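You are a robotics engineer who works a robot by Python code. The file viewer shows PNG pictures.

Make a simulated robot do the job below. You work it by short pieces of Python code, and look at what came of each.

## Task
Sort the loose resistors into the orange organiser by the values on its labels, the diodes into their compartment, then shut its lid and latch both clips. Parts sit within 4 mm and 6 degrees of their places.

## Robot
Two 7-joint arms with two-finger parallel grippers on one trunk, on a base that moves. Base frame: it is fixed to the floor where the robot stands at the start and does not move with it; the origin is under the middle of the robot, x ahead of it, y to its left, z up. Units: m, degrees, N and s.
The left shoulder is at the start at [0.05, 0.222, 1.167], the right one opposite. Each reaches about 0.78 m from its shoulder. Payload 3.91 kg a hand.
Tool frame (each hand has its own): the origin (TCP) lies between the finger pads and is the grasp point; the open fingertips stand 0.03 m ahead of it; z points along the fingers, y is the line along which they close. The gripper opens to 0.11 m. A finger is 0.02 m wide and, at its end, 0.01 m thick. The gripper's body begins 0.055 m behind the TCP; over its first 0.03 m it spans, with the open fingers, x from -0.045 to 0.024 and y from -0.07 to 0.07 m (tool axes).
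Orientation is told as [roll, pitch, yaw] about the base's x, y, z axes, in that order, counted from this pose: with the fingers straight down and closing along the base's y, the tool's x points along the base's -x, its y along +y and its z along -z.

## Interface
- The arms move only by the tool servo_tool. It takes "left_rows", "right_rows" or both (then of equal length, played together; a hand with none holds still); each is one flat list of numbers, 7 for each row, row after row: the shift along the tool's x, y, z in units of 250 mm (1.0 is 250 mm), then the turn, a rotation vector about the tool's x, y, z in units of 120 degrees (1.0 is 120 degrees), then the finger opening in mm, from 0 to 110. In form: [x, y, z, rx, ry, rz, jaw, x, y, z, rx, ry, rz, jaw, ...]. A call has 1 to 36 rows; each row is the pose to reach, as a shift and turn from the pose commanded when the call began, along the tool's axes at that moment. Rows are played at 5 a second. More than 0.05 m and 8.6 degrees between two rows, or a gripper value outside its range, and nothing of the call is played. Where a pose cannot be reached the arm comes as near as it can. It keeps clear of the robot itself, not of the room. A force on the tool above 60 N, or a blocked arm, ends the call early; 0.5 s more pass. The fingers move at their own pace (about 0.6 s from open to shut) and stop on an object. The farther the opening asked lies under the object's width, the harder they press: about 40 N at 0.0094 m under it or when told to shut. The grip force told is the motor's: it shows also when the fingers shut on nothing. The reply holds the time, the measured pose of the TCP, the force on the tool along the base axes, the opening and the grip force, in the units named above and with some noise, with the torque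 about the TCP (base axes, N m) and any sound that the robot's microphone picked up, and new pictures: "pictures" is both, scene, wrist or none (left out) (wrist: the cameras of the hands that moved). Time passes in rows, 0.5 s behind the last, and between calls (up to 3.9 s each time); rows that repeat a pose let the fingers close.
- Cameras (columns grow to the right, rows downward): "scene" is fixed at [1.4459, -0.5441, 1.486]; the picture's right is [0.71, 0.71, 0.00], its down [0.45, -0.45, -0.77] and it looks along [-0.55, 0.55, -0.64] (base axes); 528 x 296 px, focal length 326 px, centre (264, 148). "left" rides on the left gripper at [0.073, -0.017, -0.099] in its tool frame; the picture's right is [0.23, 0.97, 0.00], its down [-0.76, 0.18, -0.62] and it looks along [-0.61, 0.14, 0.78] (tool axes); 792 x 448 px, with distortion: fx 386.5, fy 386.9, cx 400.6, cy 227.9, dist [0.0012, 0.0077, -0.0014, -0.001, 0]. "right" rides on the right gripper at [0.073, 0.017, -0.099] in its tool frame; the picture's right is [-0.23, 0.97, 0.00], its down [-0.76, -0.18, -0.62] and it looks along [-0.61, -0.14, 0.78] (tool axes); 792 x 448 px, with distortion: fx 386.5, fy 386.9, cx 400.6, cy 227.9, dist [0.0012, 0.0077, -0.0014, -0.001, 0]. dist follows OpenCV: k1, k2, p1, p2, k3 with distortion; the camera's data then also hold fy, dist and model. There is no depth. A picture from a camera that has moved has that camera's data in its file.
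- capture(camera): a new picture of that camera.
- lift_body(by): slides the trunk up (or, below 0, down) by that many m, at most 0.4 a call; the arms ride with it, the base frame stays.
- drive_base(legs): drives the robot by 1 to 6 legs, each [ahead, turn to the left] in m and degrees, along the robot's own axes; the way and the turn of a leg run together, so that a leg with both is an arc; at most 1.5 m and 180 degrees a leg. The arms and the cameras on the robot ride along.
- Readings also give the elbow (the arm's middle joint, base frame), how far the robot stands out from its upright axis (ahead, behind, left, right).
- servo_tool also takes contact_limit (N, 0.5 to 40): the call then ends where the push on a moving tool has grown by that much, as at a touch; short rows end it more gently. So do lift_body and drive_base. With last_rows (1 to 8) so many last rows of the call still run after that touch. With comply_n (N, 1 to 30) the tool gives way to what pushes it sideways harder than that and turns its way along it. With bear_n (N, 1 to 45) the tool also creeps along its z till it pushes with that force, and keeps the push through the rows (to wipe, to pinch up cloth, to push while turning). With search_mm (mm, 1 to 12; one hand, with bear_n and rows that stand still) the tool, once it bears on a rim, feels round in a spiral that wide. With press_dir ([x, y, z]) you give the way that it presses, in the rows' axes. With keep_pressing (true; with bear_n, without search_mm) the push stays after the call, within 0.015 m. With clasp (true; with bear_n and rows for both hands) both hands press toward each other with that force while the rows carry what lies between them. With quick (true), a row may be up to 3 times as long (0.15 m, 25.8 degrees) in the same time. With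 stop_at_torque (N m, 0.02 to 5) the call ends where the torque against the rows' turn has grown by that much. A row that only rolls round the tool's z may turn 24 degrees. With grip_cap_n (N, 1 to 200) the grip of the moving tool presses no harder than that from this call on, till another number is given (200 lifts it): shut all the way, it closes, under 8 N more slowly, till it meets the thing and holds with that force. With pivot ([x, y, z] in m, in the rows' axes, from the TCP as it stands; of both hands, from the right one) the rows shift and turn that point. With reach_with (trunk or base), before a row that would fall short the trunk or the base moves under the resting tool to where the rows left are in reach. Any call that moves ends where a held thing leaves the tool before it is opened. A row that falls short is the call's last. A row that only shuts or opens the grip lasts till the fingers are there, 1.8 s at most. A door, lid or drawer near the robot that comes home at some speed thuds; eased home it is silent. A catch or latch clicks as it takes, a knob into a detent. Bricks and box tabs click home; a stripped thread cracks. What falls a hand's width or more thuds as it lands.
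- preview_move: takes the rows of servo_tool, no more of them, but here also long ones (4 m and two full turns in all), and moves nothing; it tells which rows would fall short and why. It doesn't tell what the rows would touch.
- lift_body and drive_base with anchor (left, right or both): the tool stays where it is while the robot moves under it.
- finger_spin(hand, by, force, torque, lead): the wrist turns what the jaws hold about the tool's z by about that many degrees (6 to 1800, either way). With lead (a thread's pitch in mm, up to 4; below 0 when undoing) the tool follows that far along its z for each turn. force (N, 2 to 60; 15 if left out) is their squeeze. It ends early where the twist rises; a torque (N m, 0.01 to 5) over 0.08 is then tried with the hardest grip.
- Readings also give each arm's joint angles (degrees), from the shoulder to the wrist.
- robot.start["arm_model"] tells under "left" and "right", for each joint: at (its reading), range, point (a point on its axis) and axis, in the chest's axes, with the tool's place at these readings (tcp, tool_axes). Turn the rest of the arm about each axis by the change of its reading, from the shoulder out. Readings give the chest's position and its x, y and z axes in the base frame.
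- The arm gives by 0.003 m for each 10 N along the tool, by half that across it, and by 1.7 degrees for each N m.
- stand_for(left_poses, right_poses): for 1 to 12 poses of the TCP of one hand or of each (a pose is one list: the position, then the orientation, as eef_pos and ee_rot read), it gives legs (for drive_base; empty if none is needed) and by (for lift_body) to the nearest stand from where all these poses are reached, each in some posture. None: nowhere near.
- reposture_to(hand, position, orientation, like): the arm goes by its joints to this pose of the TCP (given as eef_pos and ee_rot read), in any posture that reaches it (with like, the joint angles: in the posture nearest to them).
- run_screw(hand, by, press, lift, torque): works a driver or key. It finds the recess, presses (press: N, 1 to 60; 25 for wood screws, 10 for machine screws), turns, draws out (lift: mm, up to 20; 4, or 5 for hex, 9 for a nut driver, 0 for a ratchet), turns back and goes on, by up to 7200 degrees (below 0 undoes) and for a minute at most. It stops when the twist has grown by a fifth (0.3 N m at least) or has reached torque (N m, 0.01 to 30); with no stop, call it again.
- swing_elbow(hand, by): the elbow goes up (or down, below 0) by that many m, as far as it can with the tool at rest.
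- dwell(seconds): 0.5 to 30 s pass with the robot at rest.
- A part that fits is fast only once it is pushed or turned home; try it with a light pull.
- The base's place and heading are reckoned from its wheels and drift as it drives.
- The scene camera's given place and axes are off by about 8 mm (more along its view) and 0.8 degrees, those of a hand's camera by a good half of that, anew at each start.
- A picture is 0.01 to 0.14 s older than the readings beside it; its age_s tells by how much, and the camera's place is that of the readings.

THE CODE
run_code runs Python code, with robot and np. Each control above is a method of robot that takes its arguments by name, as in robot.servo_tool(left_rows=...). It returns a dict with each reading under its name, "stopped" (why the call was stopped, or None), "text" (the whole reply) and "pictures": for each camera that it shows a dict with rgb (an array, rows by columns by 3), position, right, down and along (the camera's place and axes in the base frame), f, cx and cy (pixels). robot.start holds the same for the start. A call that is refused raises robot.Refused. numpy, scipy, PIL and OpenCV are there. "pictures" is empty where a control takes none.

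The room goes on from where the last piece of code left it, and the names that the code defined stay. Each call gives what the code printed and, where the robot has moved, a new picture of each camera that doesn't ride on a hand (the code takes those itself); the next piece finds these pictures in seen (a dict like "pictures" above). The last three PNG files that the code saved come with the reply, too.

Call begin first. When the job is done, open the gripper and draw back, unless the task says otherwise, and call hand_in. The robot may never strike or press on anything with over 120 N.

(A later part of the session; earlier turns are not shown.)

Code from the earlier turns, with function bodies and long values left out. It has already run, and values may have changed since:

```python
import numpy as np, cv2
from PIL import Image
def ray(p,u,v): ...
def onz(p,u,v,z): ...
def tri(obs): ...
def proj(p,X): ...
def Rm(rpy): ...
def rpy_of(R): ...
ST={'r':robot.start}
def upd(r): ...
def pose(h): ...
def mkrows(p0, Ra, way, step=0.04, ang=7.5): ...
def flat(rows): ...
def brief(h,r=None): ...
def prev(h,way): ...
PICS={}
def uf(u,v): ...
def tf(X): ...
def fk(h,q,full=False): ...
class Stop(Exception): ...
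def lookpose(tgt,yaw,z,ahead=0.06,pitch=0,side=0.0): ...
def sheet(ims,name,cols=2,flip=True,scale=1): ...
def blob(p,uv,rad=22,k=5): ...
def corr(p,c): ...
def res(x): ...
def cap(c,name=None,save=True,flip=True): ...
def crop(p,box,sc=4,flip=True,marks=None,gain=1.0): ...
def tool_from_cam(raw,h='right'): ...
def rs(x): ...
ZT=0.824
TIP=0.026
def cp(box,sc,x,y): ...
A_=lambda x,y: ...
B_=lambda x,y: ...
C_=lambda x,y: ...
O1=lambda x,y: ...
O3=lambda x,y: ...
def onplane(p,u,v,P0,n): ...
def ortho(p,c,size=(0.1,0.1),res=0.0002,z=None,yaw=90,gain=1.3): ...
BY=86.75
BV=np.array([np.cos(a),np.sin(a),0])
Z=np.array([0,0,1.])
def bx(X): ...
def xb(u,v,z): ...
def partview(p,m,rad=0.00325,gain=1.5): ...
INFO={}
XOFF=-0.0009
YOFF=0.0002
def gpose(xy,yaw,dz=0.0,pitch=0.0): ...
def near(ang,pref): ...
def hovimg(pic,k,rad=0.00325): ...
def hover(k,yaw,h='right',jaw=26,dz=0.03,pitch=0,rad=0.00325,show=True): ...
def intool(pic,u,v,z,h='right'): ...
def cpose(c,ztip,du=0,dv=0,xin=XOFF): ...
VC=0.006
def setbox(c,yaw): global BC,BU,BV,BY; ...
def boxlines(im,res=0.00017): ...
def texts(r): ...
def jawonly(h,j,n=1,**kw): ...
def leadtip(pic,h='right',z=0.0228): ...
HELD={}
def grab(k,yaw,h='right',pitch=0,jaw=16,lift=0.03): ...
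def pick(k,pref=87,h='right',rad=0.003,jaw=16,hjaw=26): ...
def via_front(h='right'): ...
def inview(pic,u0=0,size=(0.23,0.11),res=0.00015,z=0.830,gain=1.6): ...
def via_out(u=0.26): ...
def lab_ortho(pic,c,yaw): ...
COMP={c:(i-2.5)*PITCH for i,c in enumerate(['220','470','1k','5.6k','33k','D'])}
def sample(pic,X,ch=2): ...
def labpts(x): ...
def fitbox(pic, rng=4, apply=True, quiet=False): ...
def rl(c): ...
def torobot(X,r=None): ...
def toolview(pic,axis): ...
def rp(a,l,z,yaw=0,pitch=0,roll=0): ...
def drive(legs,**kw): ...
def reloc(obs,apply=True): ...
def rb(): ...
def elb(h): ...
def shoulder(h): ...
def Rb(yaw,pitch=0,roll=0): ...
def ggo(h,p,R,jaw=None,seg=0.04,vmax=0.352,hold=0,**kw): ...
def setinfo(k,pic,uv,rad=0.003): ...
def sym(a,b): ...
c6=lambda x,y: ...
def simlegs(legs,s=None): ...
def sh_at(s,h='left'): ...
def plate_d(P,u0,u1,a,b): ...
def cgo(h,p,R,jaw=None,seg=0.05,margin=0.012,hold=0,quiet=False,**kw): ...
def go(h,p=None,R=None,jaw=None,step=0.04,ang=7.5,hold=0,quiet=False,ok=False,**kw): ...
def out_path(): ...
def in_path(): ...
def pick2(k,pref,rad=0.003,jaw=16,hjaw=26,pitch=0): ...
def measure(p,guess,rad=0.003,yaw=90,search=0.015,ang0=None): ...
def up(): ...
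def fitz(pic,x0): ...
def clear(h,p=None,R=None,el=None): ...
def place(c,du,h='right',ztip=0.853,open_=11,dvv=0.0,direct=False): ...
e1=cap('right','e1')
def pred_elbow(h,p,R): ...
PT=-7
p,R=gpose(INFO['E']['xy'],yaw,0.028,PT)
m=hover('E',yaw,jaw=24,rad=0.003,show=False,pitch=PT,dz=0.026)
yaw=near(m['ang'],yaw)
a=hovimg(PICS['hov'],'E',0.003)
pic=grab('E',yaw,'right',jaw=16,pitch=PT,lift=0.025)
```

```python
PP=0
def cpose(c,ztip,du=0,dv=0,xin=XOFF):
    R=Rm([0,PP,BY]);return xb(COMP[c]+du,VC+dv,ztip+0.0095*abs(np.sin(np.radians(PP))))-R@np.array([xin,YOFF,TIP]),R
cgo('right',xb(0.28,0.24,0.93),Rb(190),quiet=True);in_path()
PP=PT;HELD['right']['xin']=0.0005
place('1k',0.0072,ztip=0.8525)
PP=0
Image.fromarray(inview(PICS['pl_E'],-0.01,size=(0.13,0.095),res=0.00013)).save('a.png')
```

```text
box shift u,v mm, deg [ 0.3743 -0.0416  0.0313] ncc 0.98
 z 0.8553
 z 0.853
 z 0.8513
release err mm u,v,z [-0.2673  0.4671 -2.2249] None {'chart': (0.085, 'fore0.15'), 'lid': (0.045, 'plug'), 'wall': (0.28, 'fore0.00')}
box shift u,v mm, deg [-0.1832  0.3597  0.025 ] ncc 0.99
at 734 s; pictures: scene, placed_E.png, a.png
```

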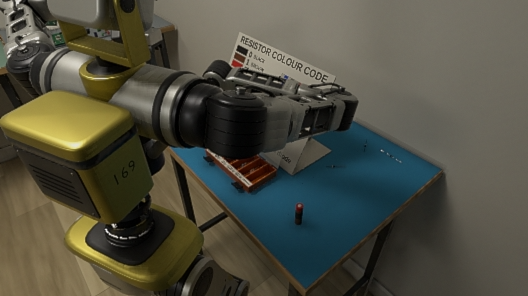

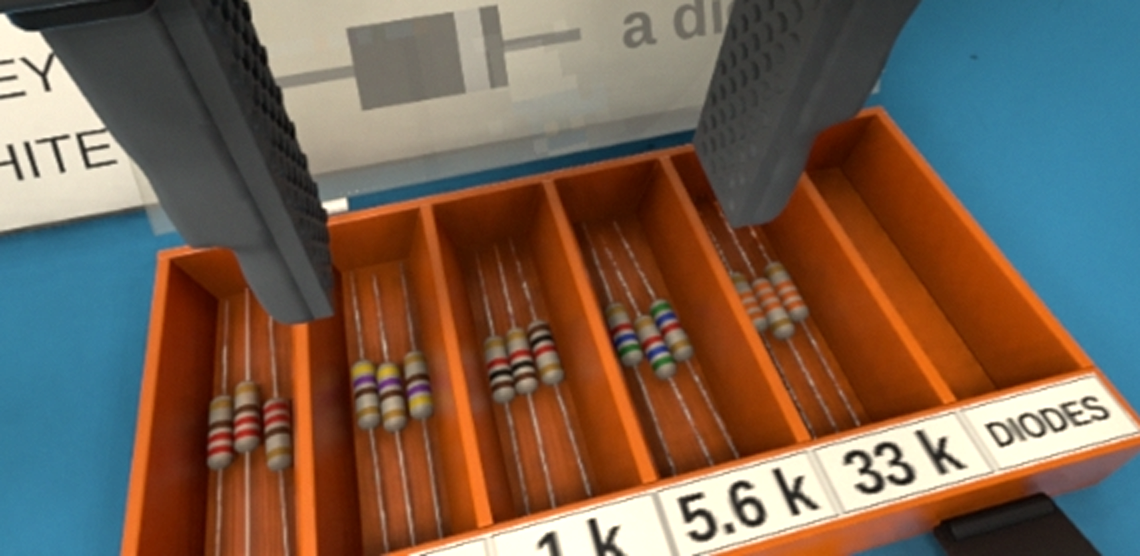

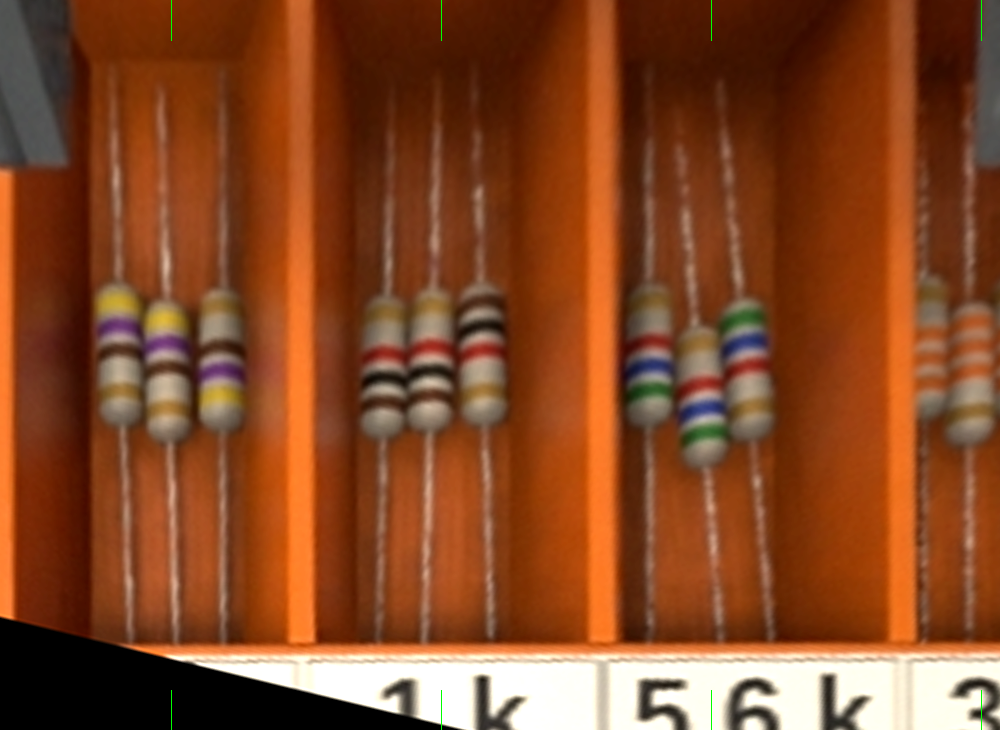

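```python
out_path();cgo('right',xb(0.28,0.20,0.92),Rb(180),quiet=True)
yaw=INFO['d1']['ang']+180
for pt_ in(0,-7):
    p,R=gpose(INFO['d1']['xy'],yaw,0.025,pt_);print(pt_,clear('right',p,R,pred_elbow('right',p,R)))
cgo('right',xb(0.26,0.21,0.89),Rb(230,PT))
p,R=gpose(INFO['d1']['xy'],yaw,0.028,PT);cgo('right',p,R,jaw=24,seg=0.02,margin=0.018)
m=hover('d1',yaw,jaw=24,rad=0.0033,pitch=PT,dz=0.026);print(clear('right'))
```

```text
0 {'chart': (0.012, 'wrist'), 'lid': (0.081, 'plug'), 'wall': (0.161, 'cam')}
-7 {'chart': (0.027, 'plug'), 'lid': (0.093, 'plug'), 'wall': (0.148, 'cam')}
tcp [0.2592 0.2087 0.8896] {'chart': (0.085, 'body'), 'lid': (0.145, 'plug'), 'wall': (0.148, 'cam')} q [64.1, 73.9, -79.5, 96.8, 88.3, -76.8, -93.8]
tcp [0.1901 0.2067 0.8787] {'chart': (0.025, 'plug'), 'lid': (0.092, 'plug'), 'wall': (0.149, 'cam')} q [64.4, 63.6, -79.1, 95.5, 85.0, -78.3, -84.5]
right pos [1.0458, 0.1068, 0.8793] rot [-0.2, -7.0, -133.0] F [-1.0, 0.1, 0.6] gap 0.0238 gF 0.0 q [64.2, 63.7, -79.1, 95.6, 84.4, -77.8, -84.5] stop None
d1 {'xy': array([1.0423, 0.1024]), 'ang': 47.0, 'score': 0.3, 'area': 45, 'length': 75.6, 'sh': 0.2} shift mm [-0.2892 -0.0418]
{'chart': (0.028, 'plug'), 'lid': (0.095, 'plug'), 'wall': (0.147, 'cam')}
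at 755 s; pictures: scene, hov_d1.png
```

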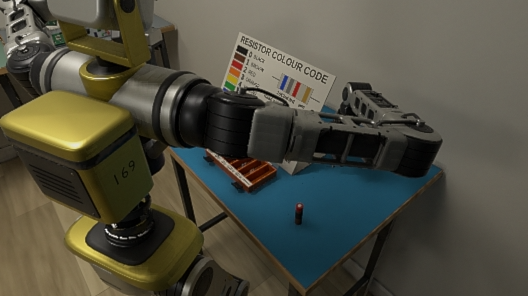

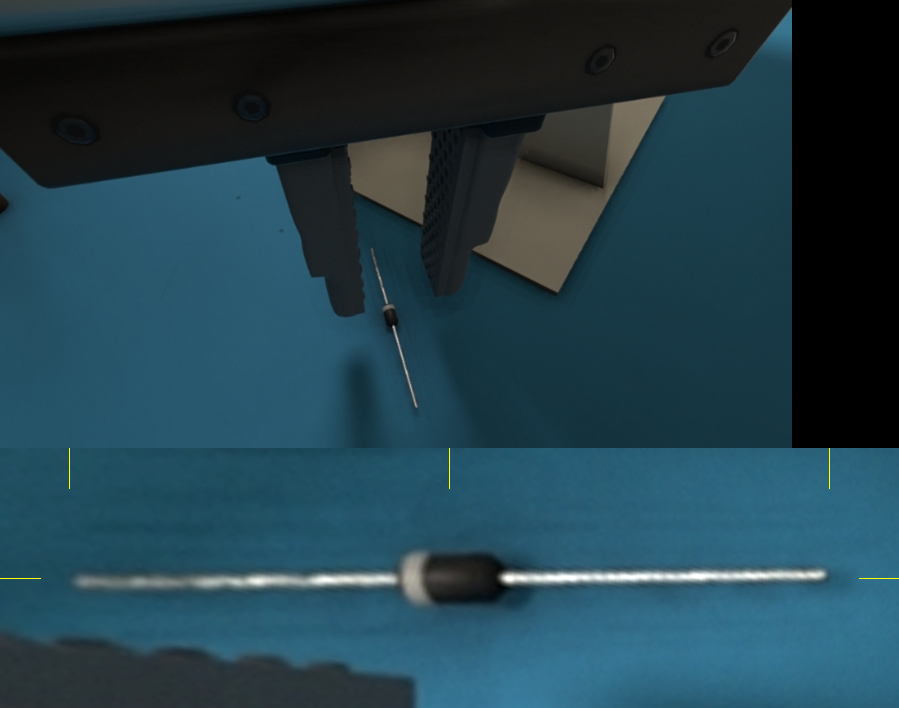

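```python
def grabd(k,yaw,pitch=0,jaw=15,lift=0.025,Rfix=None):
    h='right'
    p,R=gpose(INFO[k]['xy'],yaw,0.005,pitch);go(h,p,R,jaw=jaw,step=0.008,hold=2,quiet=True)
    p,R=gpose(INFO[k]['xy'],yaw,-0.0022,pitch);r=go(h,p,R,step=0.002,hold=2,contact_limit=2.5,ok=True,quiet=True)
    e=pose(h)[0]-p;print('at grasp err mm',e*1000,'touch' if r['stopped'] else None,r['right_force'])
    if e[2]>0.0042: raise Stop('too high')
    r=jawonly(h,2.5,4,grip_cap_n=10);print('gap',r[h+'_finger_gap'],r[h+'_gripper_force'])
    p,R=pose(h);r=go(h,p+[0,0,lift],R,step=0.008,hold=2,quiet=True)
    pic=cap(h,'held',save=False);g=r[h+'_finger_gap']
    x,y=leadtip(pic,h,0.0235-0.0095*abs(np.sin(np.radians(pitch)))*3);print('gap',g,r[h+'_gripper_force'],'lead tip',x,y,clear(h))
    Image.fromarray(crop(pic,(280,190,540,448),3,gain=1.7)).save('held_%s.png'%k)
    if g<0.0035: raise Stop('empty')
    HELD[h]=dict(k=k,xin=x-0.038)
PT=-4
m=hover('d1',yaw,jaw=24,rad=0.00265,pitch=PT,dz=0.02,show=False);print(clear('right'))
grabd('d1',near(m['ang'],yaw),PT,lift=0.02)
```

```text
right pos [1.0437, 0.1045, 0.8705] rot [0.2, -3.9, -133.0] F [1.2, 1.3, 0.9] gap 0.0238 gF 0.0 q [63.8, 63.0, -80.2, 97.2, 80.5, -77.6, -81.4] stop None
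d1 {'xy': array([1.0427, 0.1026]), 'ang': 47.25, 'score': 0.3, 'area': 44, 'length': 76.2, 'sh': 0.3} shift mm [0.3946 0.2368]
{'chart': (0.02, 'wrist'), 'lid': (0.088, 'plug'), 'wall': (0.153, 'cam')}
at grasp err mm [0.3284 1.2313 1.8561] touch [0.2, 0.2, 0.4]
gap 0.0047 8.8
gap 0.0047 9.5 lead tip 0.03480000000000006 0.00019999999999999272 {'chart': (0.022, 'wrist'), 'lid': (0.09, 'plug'), 'wall': (0.152, 'cam')}
at 761 s; pictures: scene, held_d1.png
```

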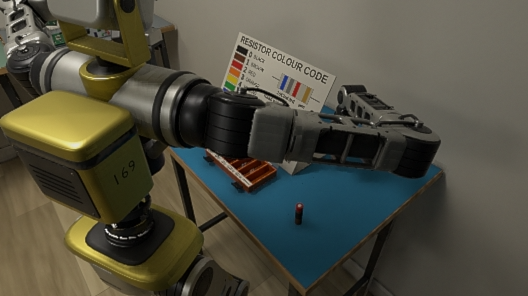

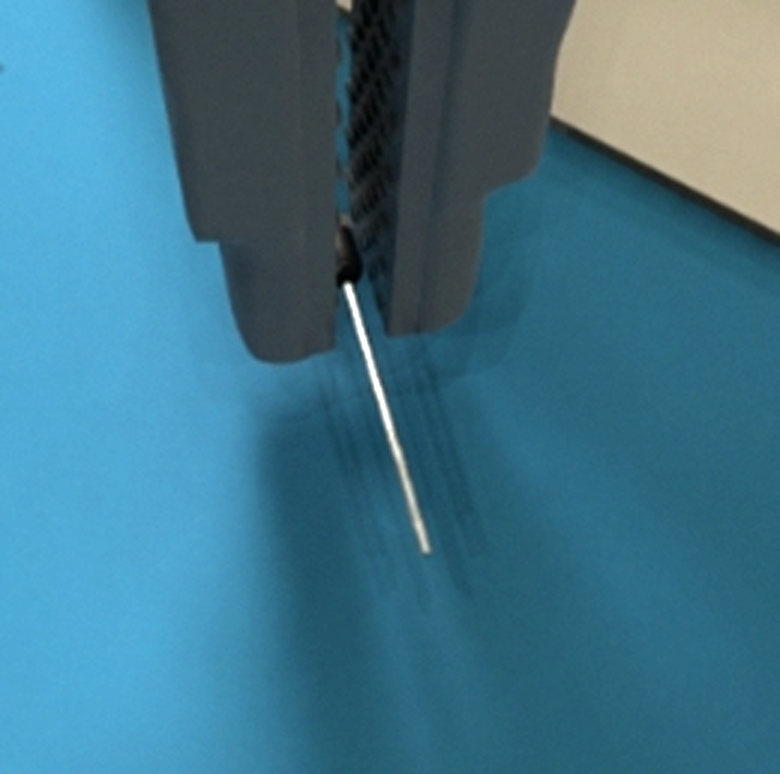

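```python
print(intool(PICS['held'],395.2,284.5,0.0235),HELD['right'])
cgo('right',xb(0.27,0.21,0.89),Rb(225,PT),seg=0.03);cgo('right',xb(0.28,0.19,0.93),Rb(170),quiet=True);in_path()
PP=PT;place('D',-0.0055,ztip=0.8525,open_=10);PP=0
```

```text
[0.0022 0.0004 0.0235] {'k': 'd1', 'xin': np.float64(-0.003199999999999939)}
tcp [0.2693 0.2107 0.8876] {'chart': (0.094, 'plug'), 'lid': (0.15, 'plug'), 'wall': (0.155, 'cam')} q [61.7, 75.1, -77.1, 98.2, 85.2, -76.8, -87.7]
box shift u,v mm, deg [ 0.8616  0.4071 -0.1259] ncc 0.98
 z 0.8533
release err mm u,v,z [0.4993 0.1681 0.4239] None {'chart': (0.093, 'plug'), 'lid': (0.044, 'plug'), 'wall': (0.3, 'fore0.00')}
box shift u,v mm, deg [-0.1465  1.2761  0.0364] ncc 0.99
at 783 s; pictures: scene, placed_d1.png
```

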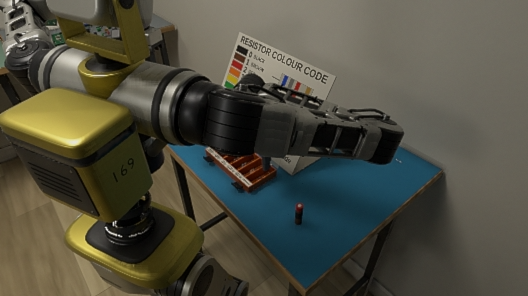

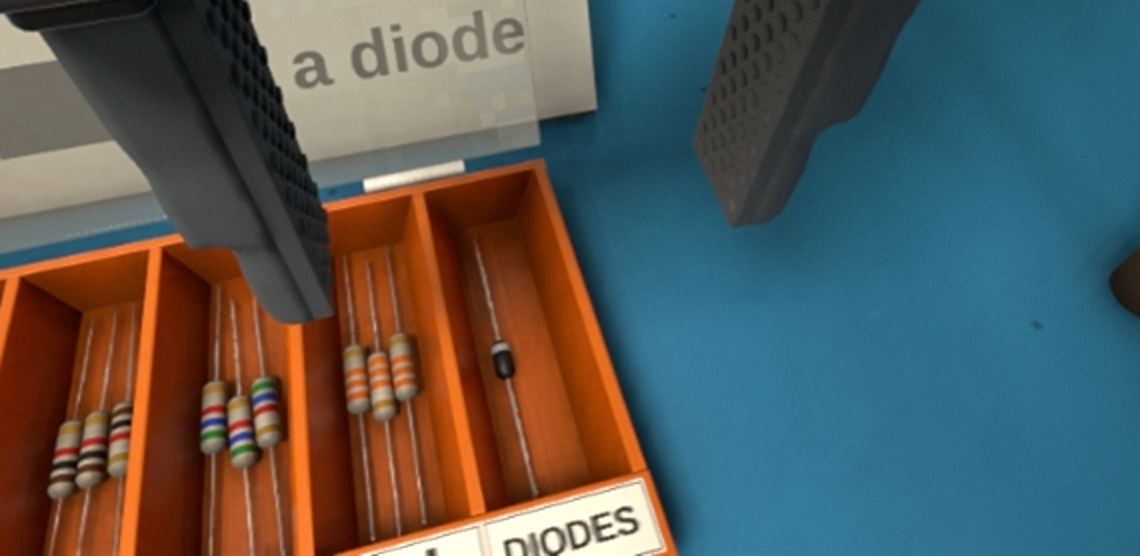

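```python
Image.fromarray(inview(PICS['pl_d1'],0.07,size=(0.09,0.095),res=0.00015)).save('a.png')
out_path();yaw=INFO['d2']['ang']
p,R=gpose(INFO['d2']['xy'],yaw,0.025,0);print(clear('right',p,R,pred_elbow('right',p,R)))
cgo('right',xb(0.27,0.28,0.91),Rb(118))
p,R=gpose(INFO['d2']['xy'],yaw,0.03,0);cgo('right',p,R,jaw=24,seg=0.03,margin=0.018)
m=hover('d2',yaw,jaw=24,rad=0.00265,dz=0.025);print(clear('right'))
grabd('d2',near(m['ang'],yaw),0)
```

```text
{'chart': (0.071, 'fore0.75'), 'lid': (0.185, 'cam'), 'wall': (0.036, 'body')}
tcp [0.268  0.28   0.9094] {'chart': (0.097, 'body'), 'lid': (0.178, 'body'), 'wall': (0.114, 'body')} q [62.0, 65.6, -69.2, 83.0, 79.1, -83.7, 12.8]
tcp [0.1915 0.3596 0.8821] {'chart': (0.071, 'fore0.75'), 'lid': (0.187, 'fore0.30'), 'wall': (0.034, 'body')} q [68.1, 40.2, -69.5, 47.9, 73.9, -83.1, 2.1]
right pos [1.0537, 0.2524, 0.8749] rot [0.1, -0.3, 115.4] F [-0.1, 0.7, -0.3] gap 0.0249 gF 0.1 q [67.2, 40.3, -69.5, 48.5, 73.7, -82.3, 2.6] stop None
d2 {'xy': array([1.0511, 0.2551]), 'ang': 115.5, 'score': 0.3, 'area': 49, 'length': 76.4, 'sh': -0.2} shift mm [-1.9415  0.2022]
{'chart': (0.07, 'fore0.75'), 'lid': (0.183, 'cam'), 'wall': (0.038, 'body')}
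at grasp err mm [-0.5426 -0.9214  2.7   ] None [-0.6, 0.6, 0.6]
gap 0.0047 9.2
gap 0.0047 9.6 lead tip 0.03680000000000007 0.00019999999999999272 {'chart': (0.069, 'fore0.75'), 'lid': (0.184, 'cam'), 'wall': (0.035, 'body')}
at 805 s; pictures: scene, a.png, hov_d2.png, held_d2.png
```

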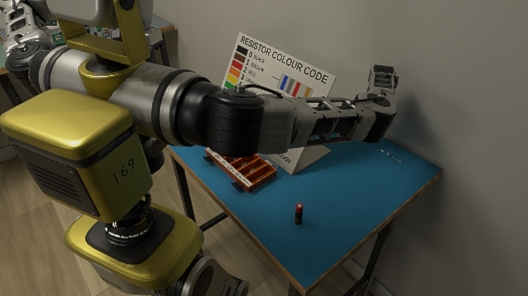

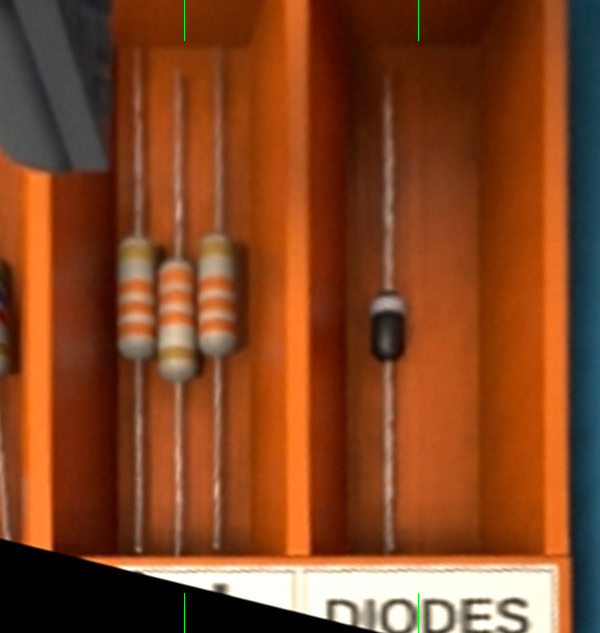

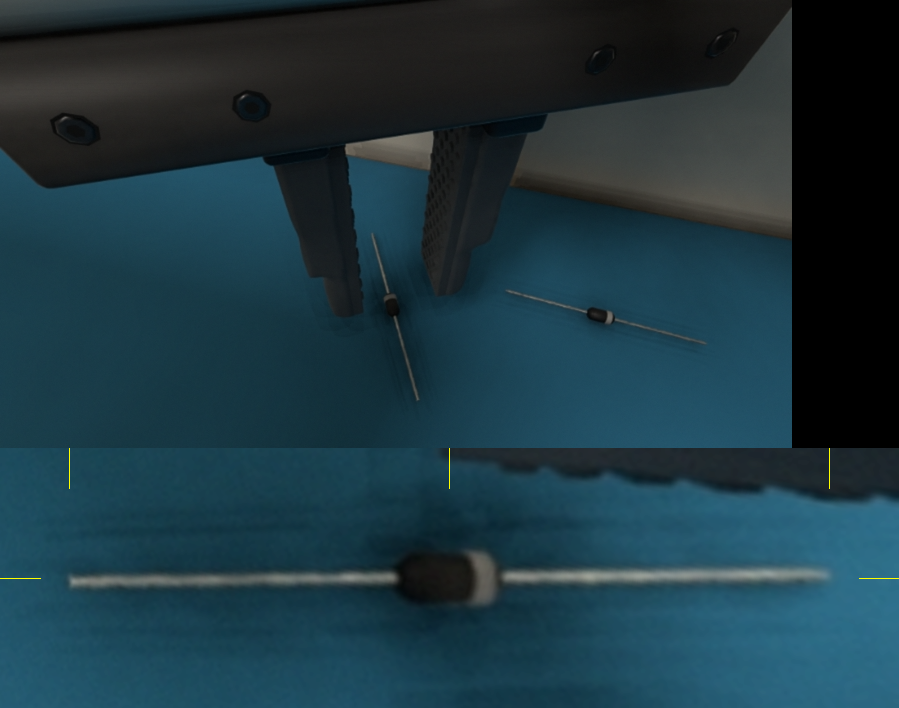

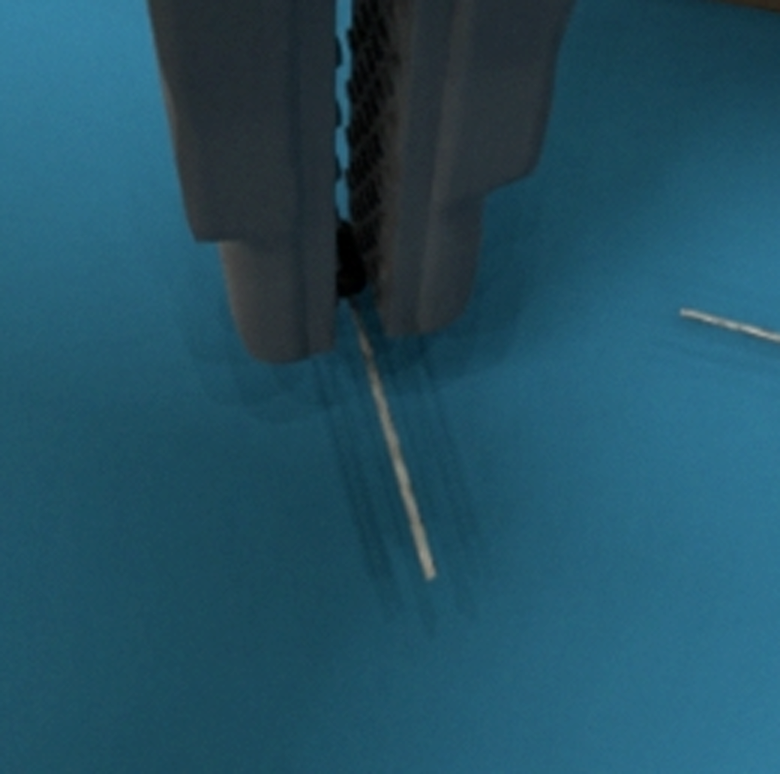

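```python
h2=PICS['hov'];setinfo('d3',h2,(600,315),rad=0.00265)
print('mat edge',[bx(onz(h2,*uf(*uv),ZT)) for uv in[(790,238),(520,185),(380,162)]])
Image.fromarray(crop(h2,(500,120,792,300),4,gain=2.5)).save('a.png')
cgo('right',xb(0.25,0.31,0.90),Rb(115),seg=0.04);cgo('right',xb(0.28,0.22,0.93),Rb(100),quiet=True);in_path()
place('D',0.0015,ztip=0.8525,open_=10)
```

```text
d3 {'xy': array([1.1345, 0.2676]), 'ang': 174.5, 'score': 0.3, 'area': 50, 'length': 75.8, 'sh': 0.3} [0.2709 0.3748] rel ang 177.35490850479096
mat edge [array([0.3602, 0.4406, 0.824 ]), array([0.2366, 0.4438, 0.824 ]), array([0.1596, 0.4422, 0.824 ])]
tcp [0.2499 0.3088 0.9025] {'chart': (0.098, 'body'), 'lid': (0.19, 'cam'), 'wall': (0.084, 'plug')} q [64.7, 58.2, -69.8, 72.1, 78.5, -84.6, 11.9]
box shift u,v mm, deg [-0.0221  0.7484 -0.1686] ncc 0.98
 z 0.852
release err mm u,v,z [ 0.7056  0.2392 -0.5   ] None {'chart': (0.083, 'plug'), 'lid': (0.034, 'plug'), 'wall': (0.305, 'fore0.00')}
box shift u,v mm, deg [-1.2768  0.0929  0.0038] ncc 0.99
at 823 s; pictures: scene, a.png, placed_d2.png
```

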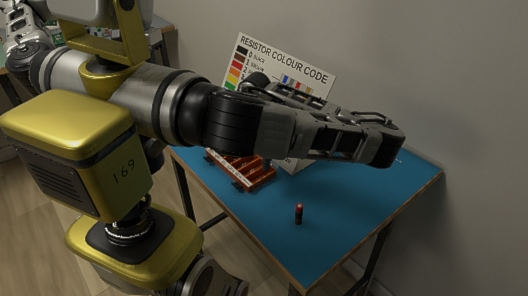

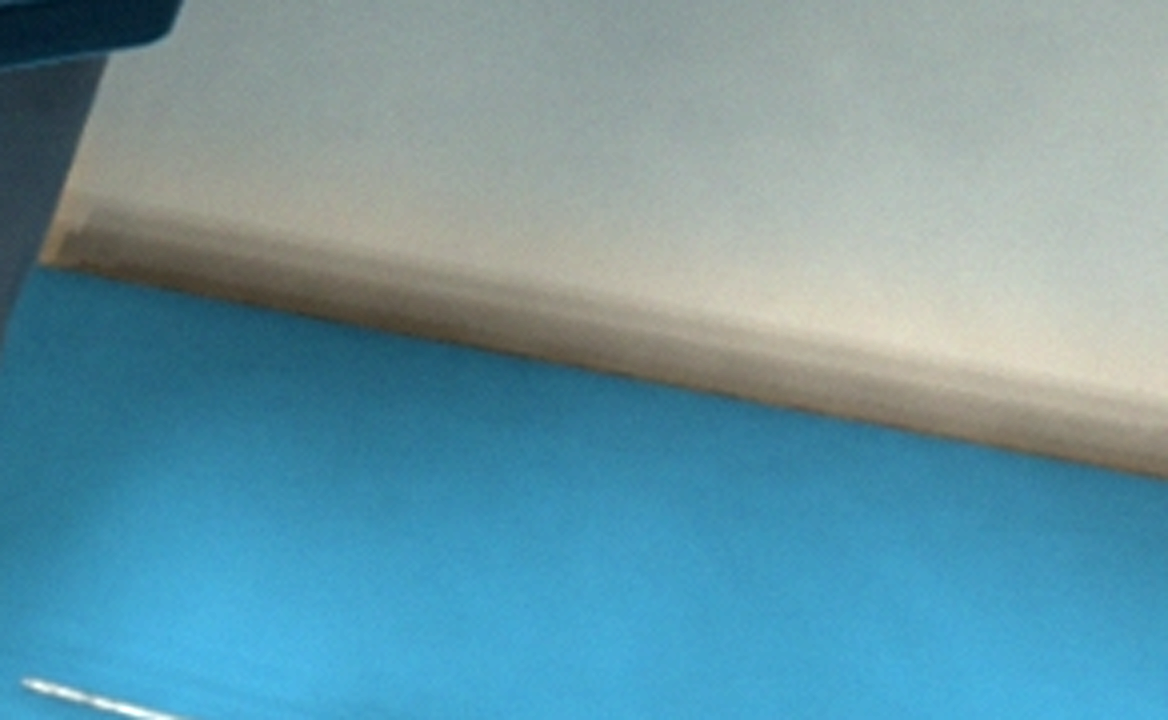

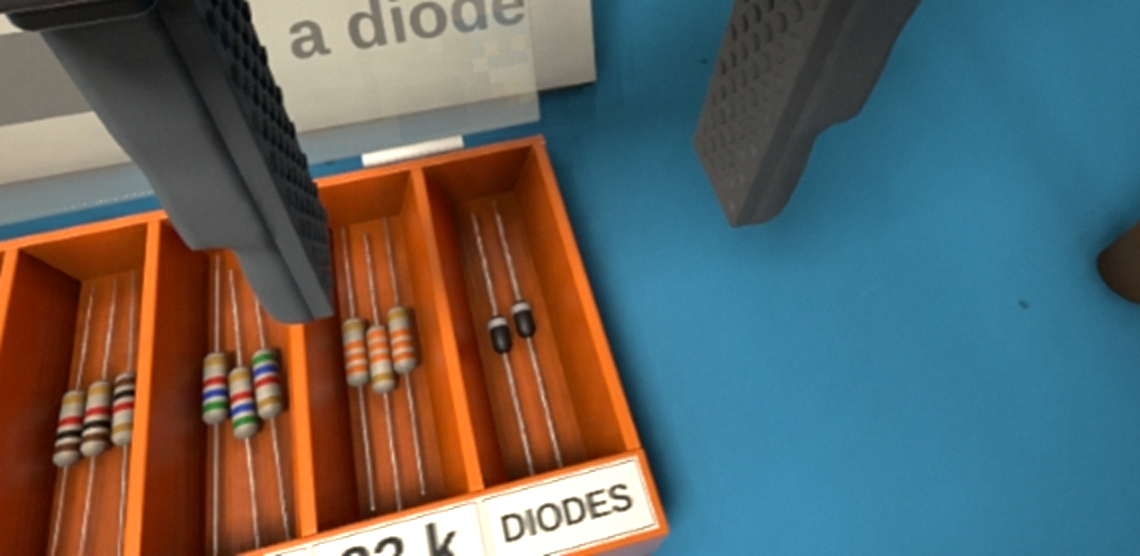

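```python
ROLL=0
def gpose(xy,yaw,dz=0.0,pitch=0.0):
    R=Rm([ROLL,pitch,yaw])
    p=np.array([xy[0],xy[1],ZT+0.0038+dz+0.0095*abs(np.sin(np.radians(pitch)))+0.012*abs(np.sin(np.radians(ROLL)))])-R@np.array([XOFF,YOFF,TIP-0.003])
    return p,R
out_path();yaw=INFO['d3']['ang'];ROLL=-3
p,R=gpose(INFO['d3']['xy'],yaw,0.025,0);print(clear('right',p,R,pred_elbow('right',p,R)))
cgo('right',xb(0.275,0.28,0.90),Rb(177))
cgo('right',p-BV*0.03,R,jaw=20,seg=0.03)
cgo('right',p,R,jaw=20,seg=0.015,margin=0.012,contact_limit=4)
m=hover('d3',yaw,jaw=20,rad=0.00265,dz=0.023);print(clear('right'))
```

```text
{'chart': (0.131, 'fore0.75'), 'lid': (0.233, 'fore0.30'), 'wall': (0.013, 'body')}
tcp [0.275  0.2793 0.9009] {'chart': (0.104, 'wrist'), 'lid': (0.186, 'body'), 'wall': (0.105, 'body')} q [61.9, 66.1, -70.5, 82.3, 79.3, -82.3, -46.9]
tcp [0.2704 0.3432 0.8763] {'chart': (0.127, 'fore0.90'), 'lid': (0.227, 'body'), 'wall': (0.043, 'body')} q [63.8, 54.4, -70.0, 60.3, 76.3, -78.7, -58.0]
tcp [0.2713 0.3741 0.8761] {'chart': (0.131, 'fore0.75'), 'lid': (0.22, 'fore0.15'), 'wall': (0.013, 'body')} q [66.9, 47.3, -69.7, 45.7, 75.6, -78.8, -65.9]
right pos [1.1346, 0.2674, 0.8735] rot [-2.9, 0.1, 174.8] F [0.0, 0.2, -0.1] gap 0.0201 gF 0.0 q [66.8, 47.1, -69.6, 45.4, 75.6, -78.6, -66.0] stop None
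d3 {'xy': array([1.1346, 0.2685]), 'ang': 174.0, 'score': 0.3, 'area': 40, 'length': 76.2, 'sh': 0.3} shift mm [0.0788 0.9386]
{'chart': (0.13, 'fore0.75'), 'lid': (0.219, 'fore0.15'), 'wall': (0.013, 'body')}
at 840 s; pictures: scene, hov_d3.png
```

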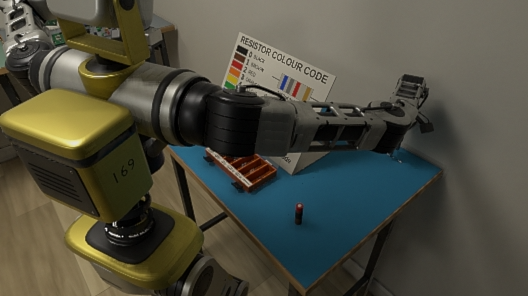

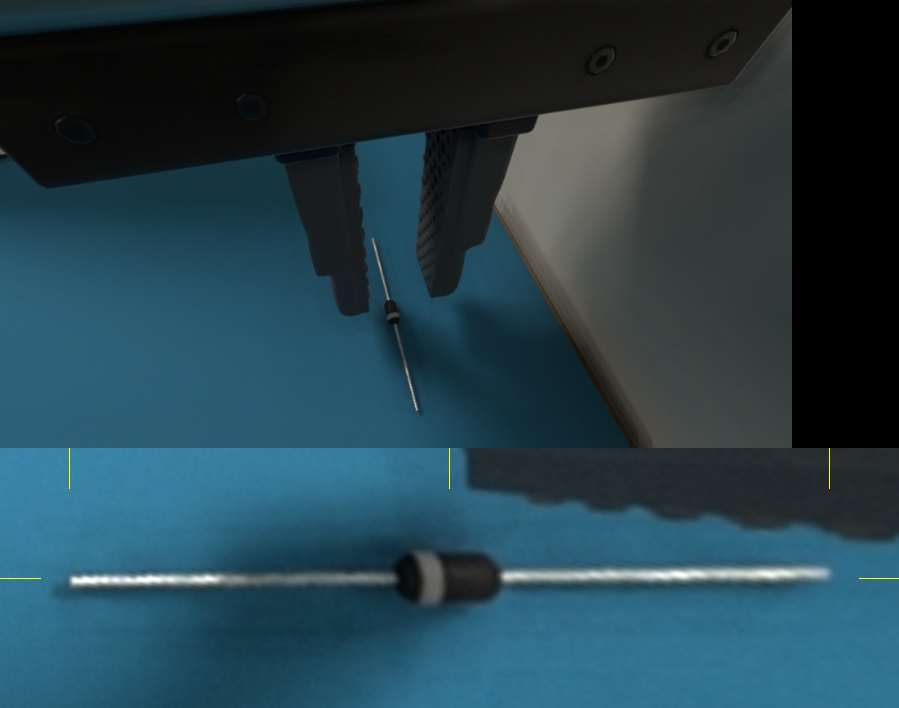

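```python
grabd('d3',near(m['ang'],yaw),0,jaw=13)
p,R=pose('right');cgo('right',p-BV*0.07+Z*0.01,R,seg=0.035,margin=0.008);ROLL=0
cgo('right',xb(0.28,0.22,0.93),Rb(150),quiet=True);in_path()
place('D',0.0075,ztip=0.853,open_=10)
Image.fromarray(inview(PICS['pl_d3'],0.06,size=(0.11,0.095),res=0.00015)).save('a.png')
```

```text
at grasp err mm [0.2353 0.863  1.693 ] touch [0.0, -0.5, -0.8]
gap 0.0045 8.7
gap 0.0045 8.5 lead tip 0.03840000000000007 0.0006999999999999923 {'chart': (0.13, 'fore0.75'), 'lid': (0.218, 'fore0.15'), 'wall': (0.011, 'body')}
tcp [0.2696 0.3057 0.8865] {'chart': (0.109, 'wrist'), 'lid': (0.199, 'body'), 'wall': (0.081, 'body')} q [59.5, 61.9, -67.3, 75.8, 75.9, -79.7, -49.8]
box shift u,v mm, deg [-2.1819  0.0279  0.028 ] ncc 0.98
 z 0.8528
 z 0.8522
release err mm u,v,z [ 0.6918  0.5639 -0.8   ] None {'chart': (0.081, 'plug'), 'lid': (0.033, 'plug'), 'wall': (0.312, 'fore0.00')}
box shift u,v mm, deg [ 0.8805  0.4028 -0.0026] ncc 0.99
at 865 s; pictures: scene, held_d3.png, placed_d3.png, a.png
```

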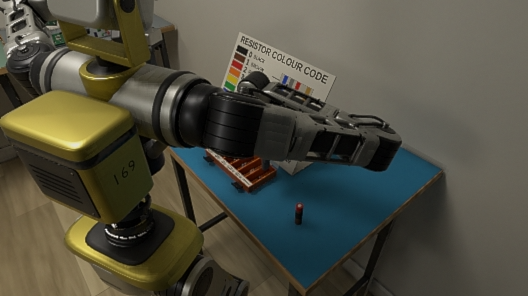

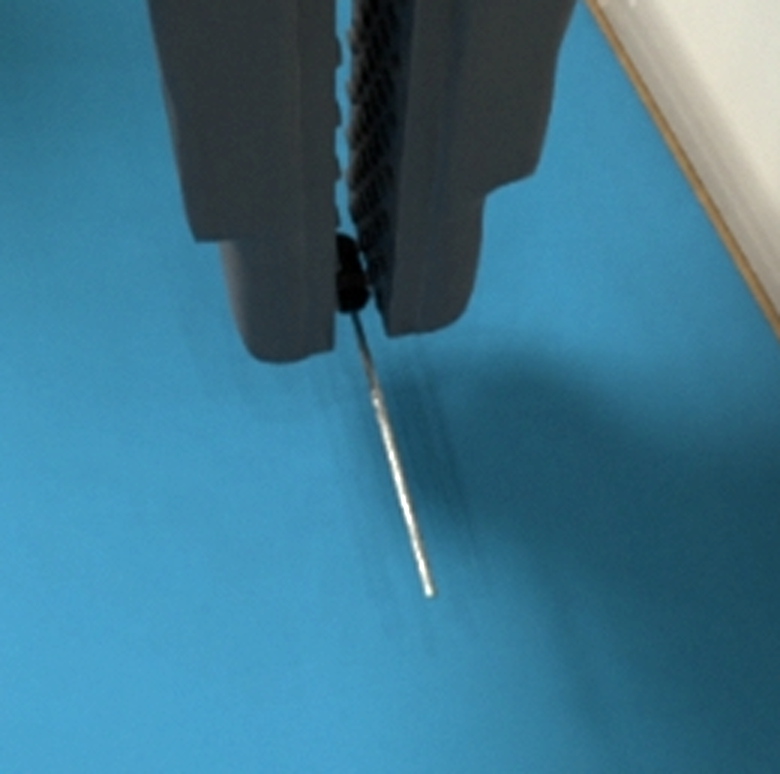

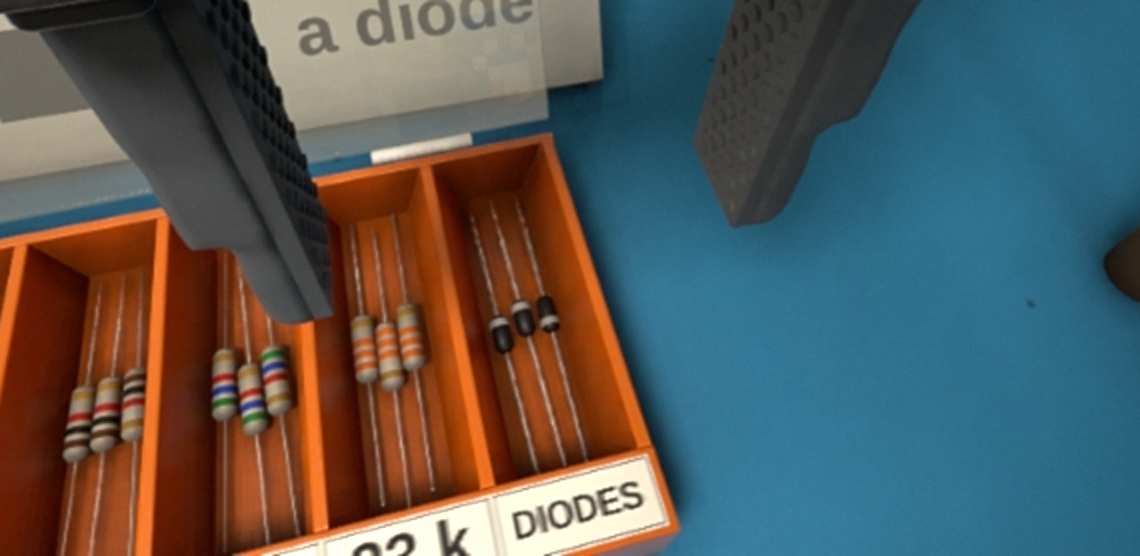

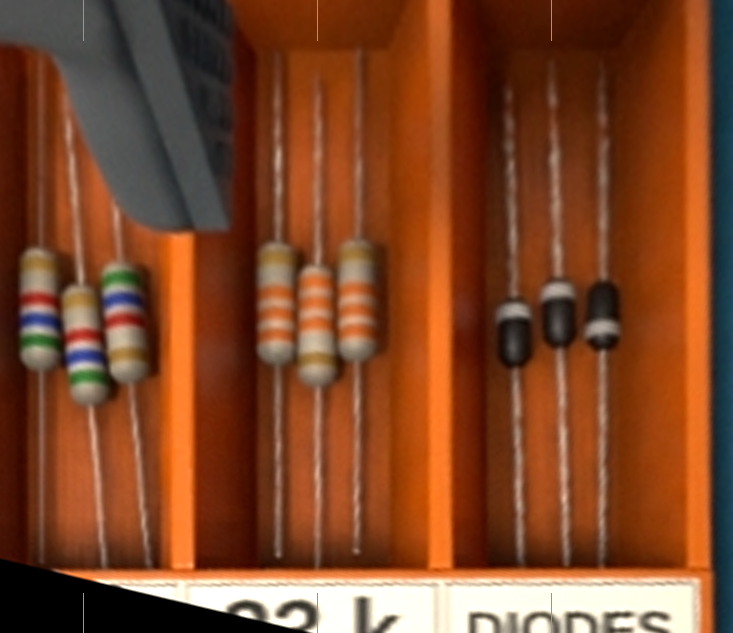

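```python
cgo('right',xb(0.17,0.05,0.97),Rb(90),quiet=True)
cgo('right',xb(0.26,0.09,1.06),Rb(100),jaw=110,hold=3);cap('right','chk1')
print(rb())
h=rb()[2];legs=[[0,60-h],[-0.13,0],[0,30]];print(simlegs(legs))
drive(legs);print(rb(),bx(pose('right')[0]),bx(pose('left')[0]))
```

```text
tcp [0.2583 0.0914 1.0595] {'chart': (0.133, 'body'), 'lid': (0.177, 'body'), 'wall': (0.299, 'plug')} q [67.0, 88.8, -53.2, 132.3, 98.9, -100.9, 59.1]
[  0.0724  -0.319  114.9252]
[ 0.0074 -0.4316 90.    ]
[0.831, -0.5205, 86.3] [0.348, 0.293, 0.529, 0.582] None []
[ 0.0097 -0.4281 89.2252] [ 0.3498 -0.1393  1.06  ] [-0.1848 -0.122   1.0942]
at 876 s; pictures: scene, chk1.png
```

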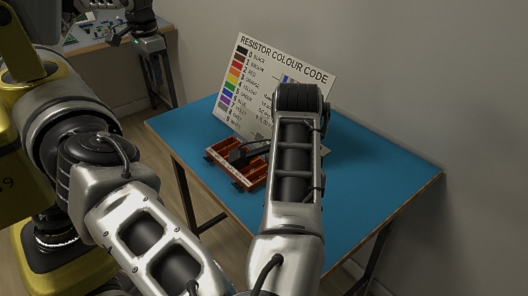

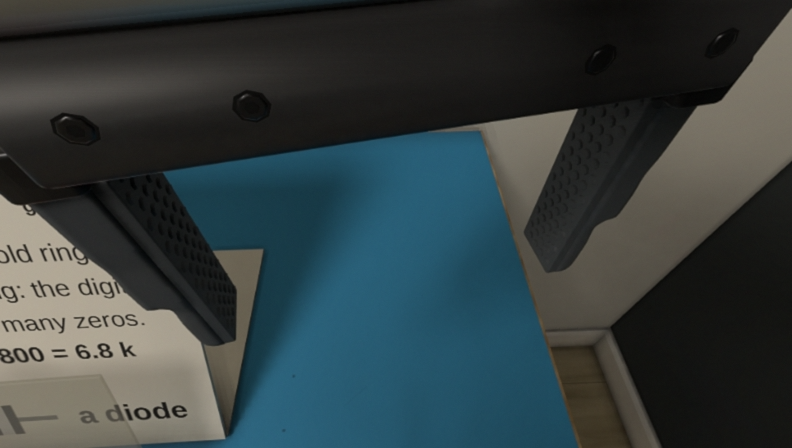

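```python
go('left',xb(-0.27,-0.14,1.06),Rb(90),quiet=True)
cgo('right',xb(0.15,-0.08,1.03),Rb(90),quiet=True)
cgo('right',xb(0.0,-0.04,0.97),Rb(90,12),hold=4);f1=cap('right','f1',save=False);fitbox(f1,rng=14);fitbox(f1);print(rb())
cgo('right',xb(0.0,-0.02,0.93),Rb(90,15),hold=4);f2=cap('right','f2',save=False);fitbox(f2)
Image.fromarray(inview(f2,0,size=(0.225,0.125),res=0.00015)).save('a.png')
cgo('right',xb(0.0,-0.03,1.02),Rb(90,-10),hold=4);f3=cap('right','f3',save=False)
cgo('right',xb(0.16,-0.02,1.02),Rb(150,-15),hold=4);f4=cap('right','f4',save=False)
def enh(im):
    g=im.astype(np.float32);return np.clip((g-g.mean())*2.5+140,0,255).astype(np.uint8)
Image.fromarray(np.vstack([enh(crop(f3,(220,140,560,300),4)),enh(crop(f4,(220,140,560,320),4))])).save('b.png')
sheet([f3['rgb'],f4['rgb']],'c')
```

```text
tcp [-0.0007 -0.0381  0.9703] {'chart': (0.148, 'plug'), 'lid': (0.099, 'plug'), 'wall': (0.404, 'wrist')} q [76.5, 10.9, -80.9, 88.7, 88.2, -98.8, 77.0]
box shift u,v mm, deg [ 4.8135  1.1569 -0.2233] ncc 0.98
box shift u,v mm, deg [-0.0265 -0.0017  0.0015] ncc 0.98
[ 0.0066 -0.4292 89.447 ]
tcp [-0.0001 -0.021   0.9287] {'chart': (0.108, 'plug'), 'lid': (0.057, 'plug'), 'wall': (0.376, 'wrist')} q [72.9, 9.8, -82.5, 79.7, 86.8, -96.6, 69.4]
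box shift u,v mm, deg [-0.9004  0.0825  0.0093] ncc 0.98
tcp [ 0.0012 -0.0282  1.0198] {'chart': (0.194, 'plug'), 'lid': (0.157, 'plug'), 'wall': (0.432, 'plug')} q [83.8, 14.1, -81.8, 104.1, 75.6, -98.0, 87.7]
tcp [ 0.1595 -0.0188  1.0186] {'chart': (0.169, 'body'), 'lid': (0.151, 'body'), 'wall': (0.407, 'body')} q [81.9, 51.9, -78.8, 117.7, 86.5, -81.7, 4.9]
at 892 s; pictures: scene, a.png, b.png, c.png
```

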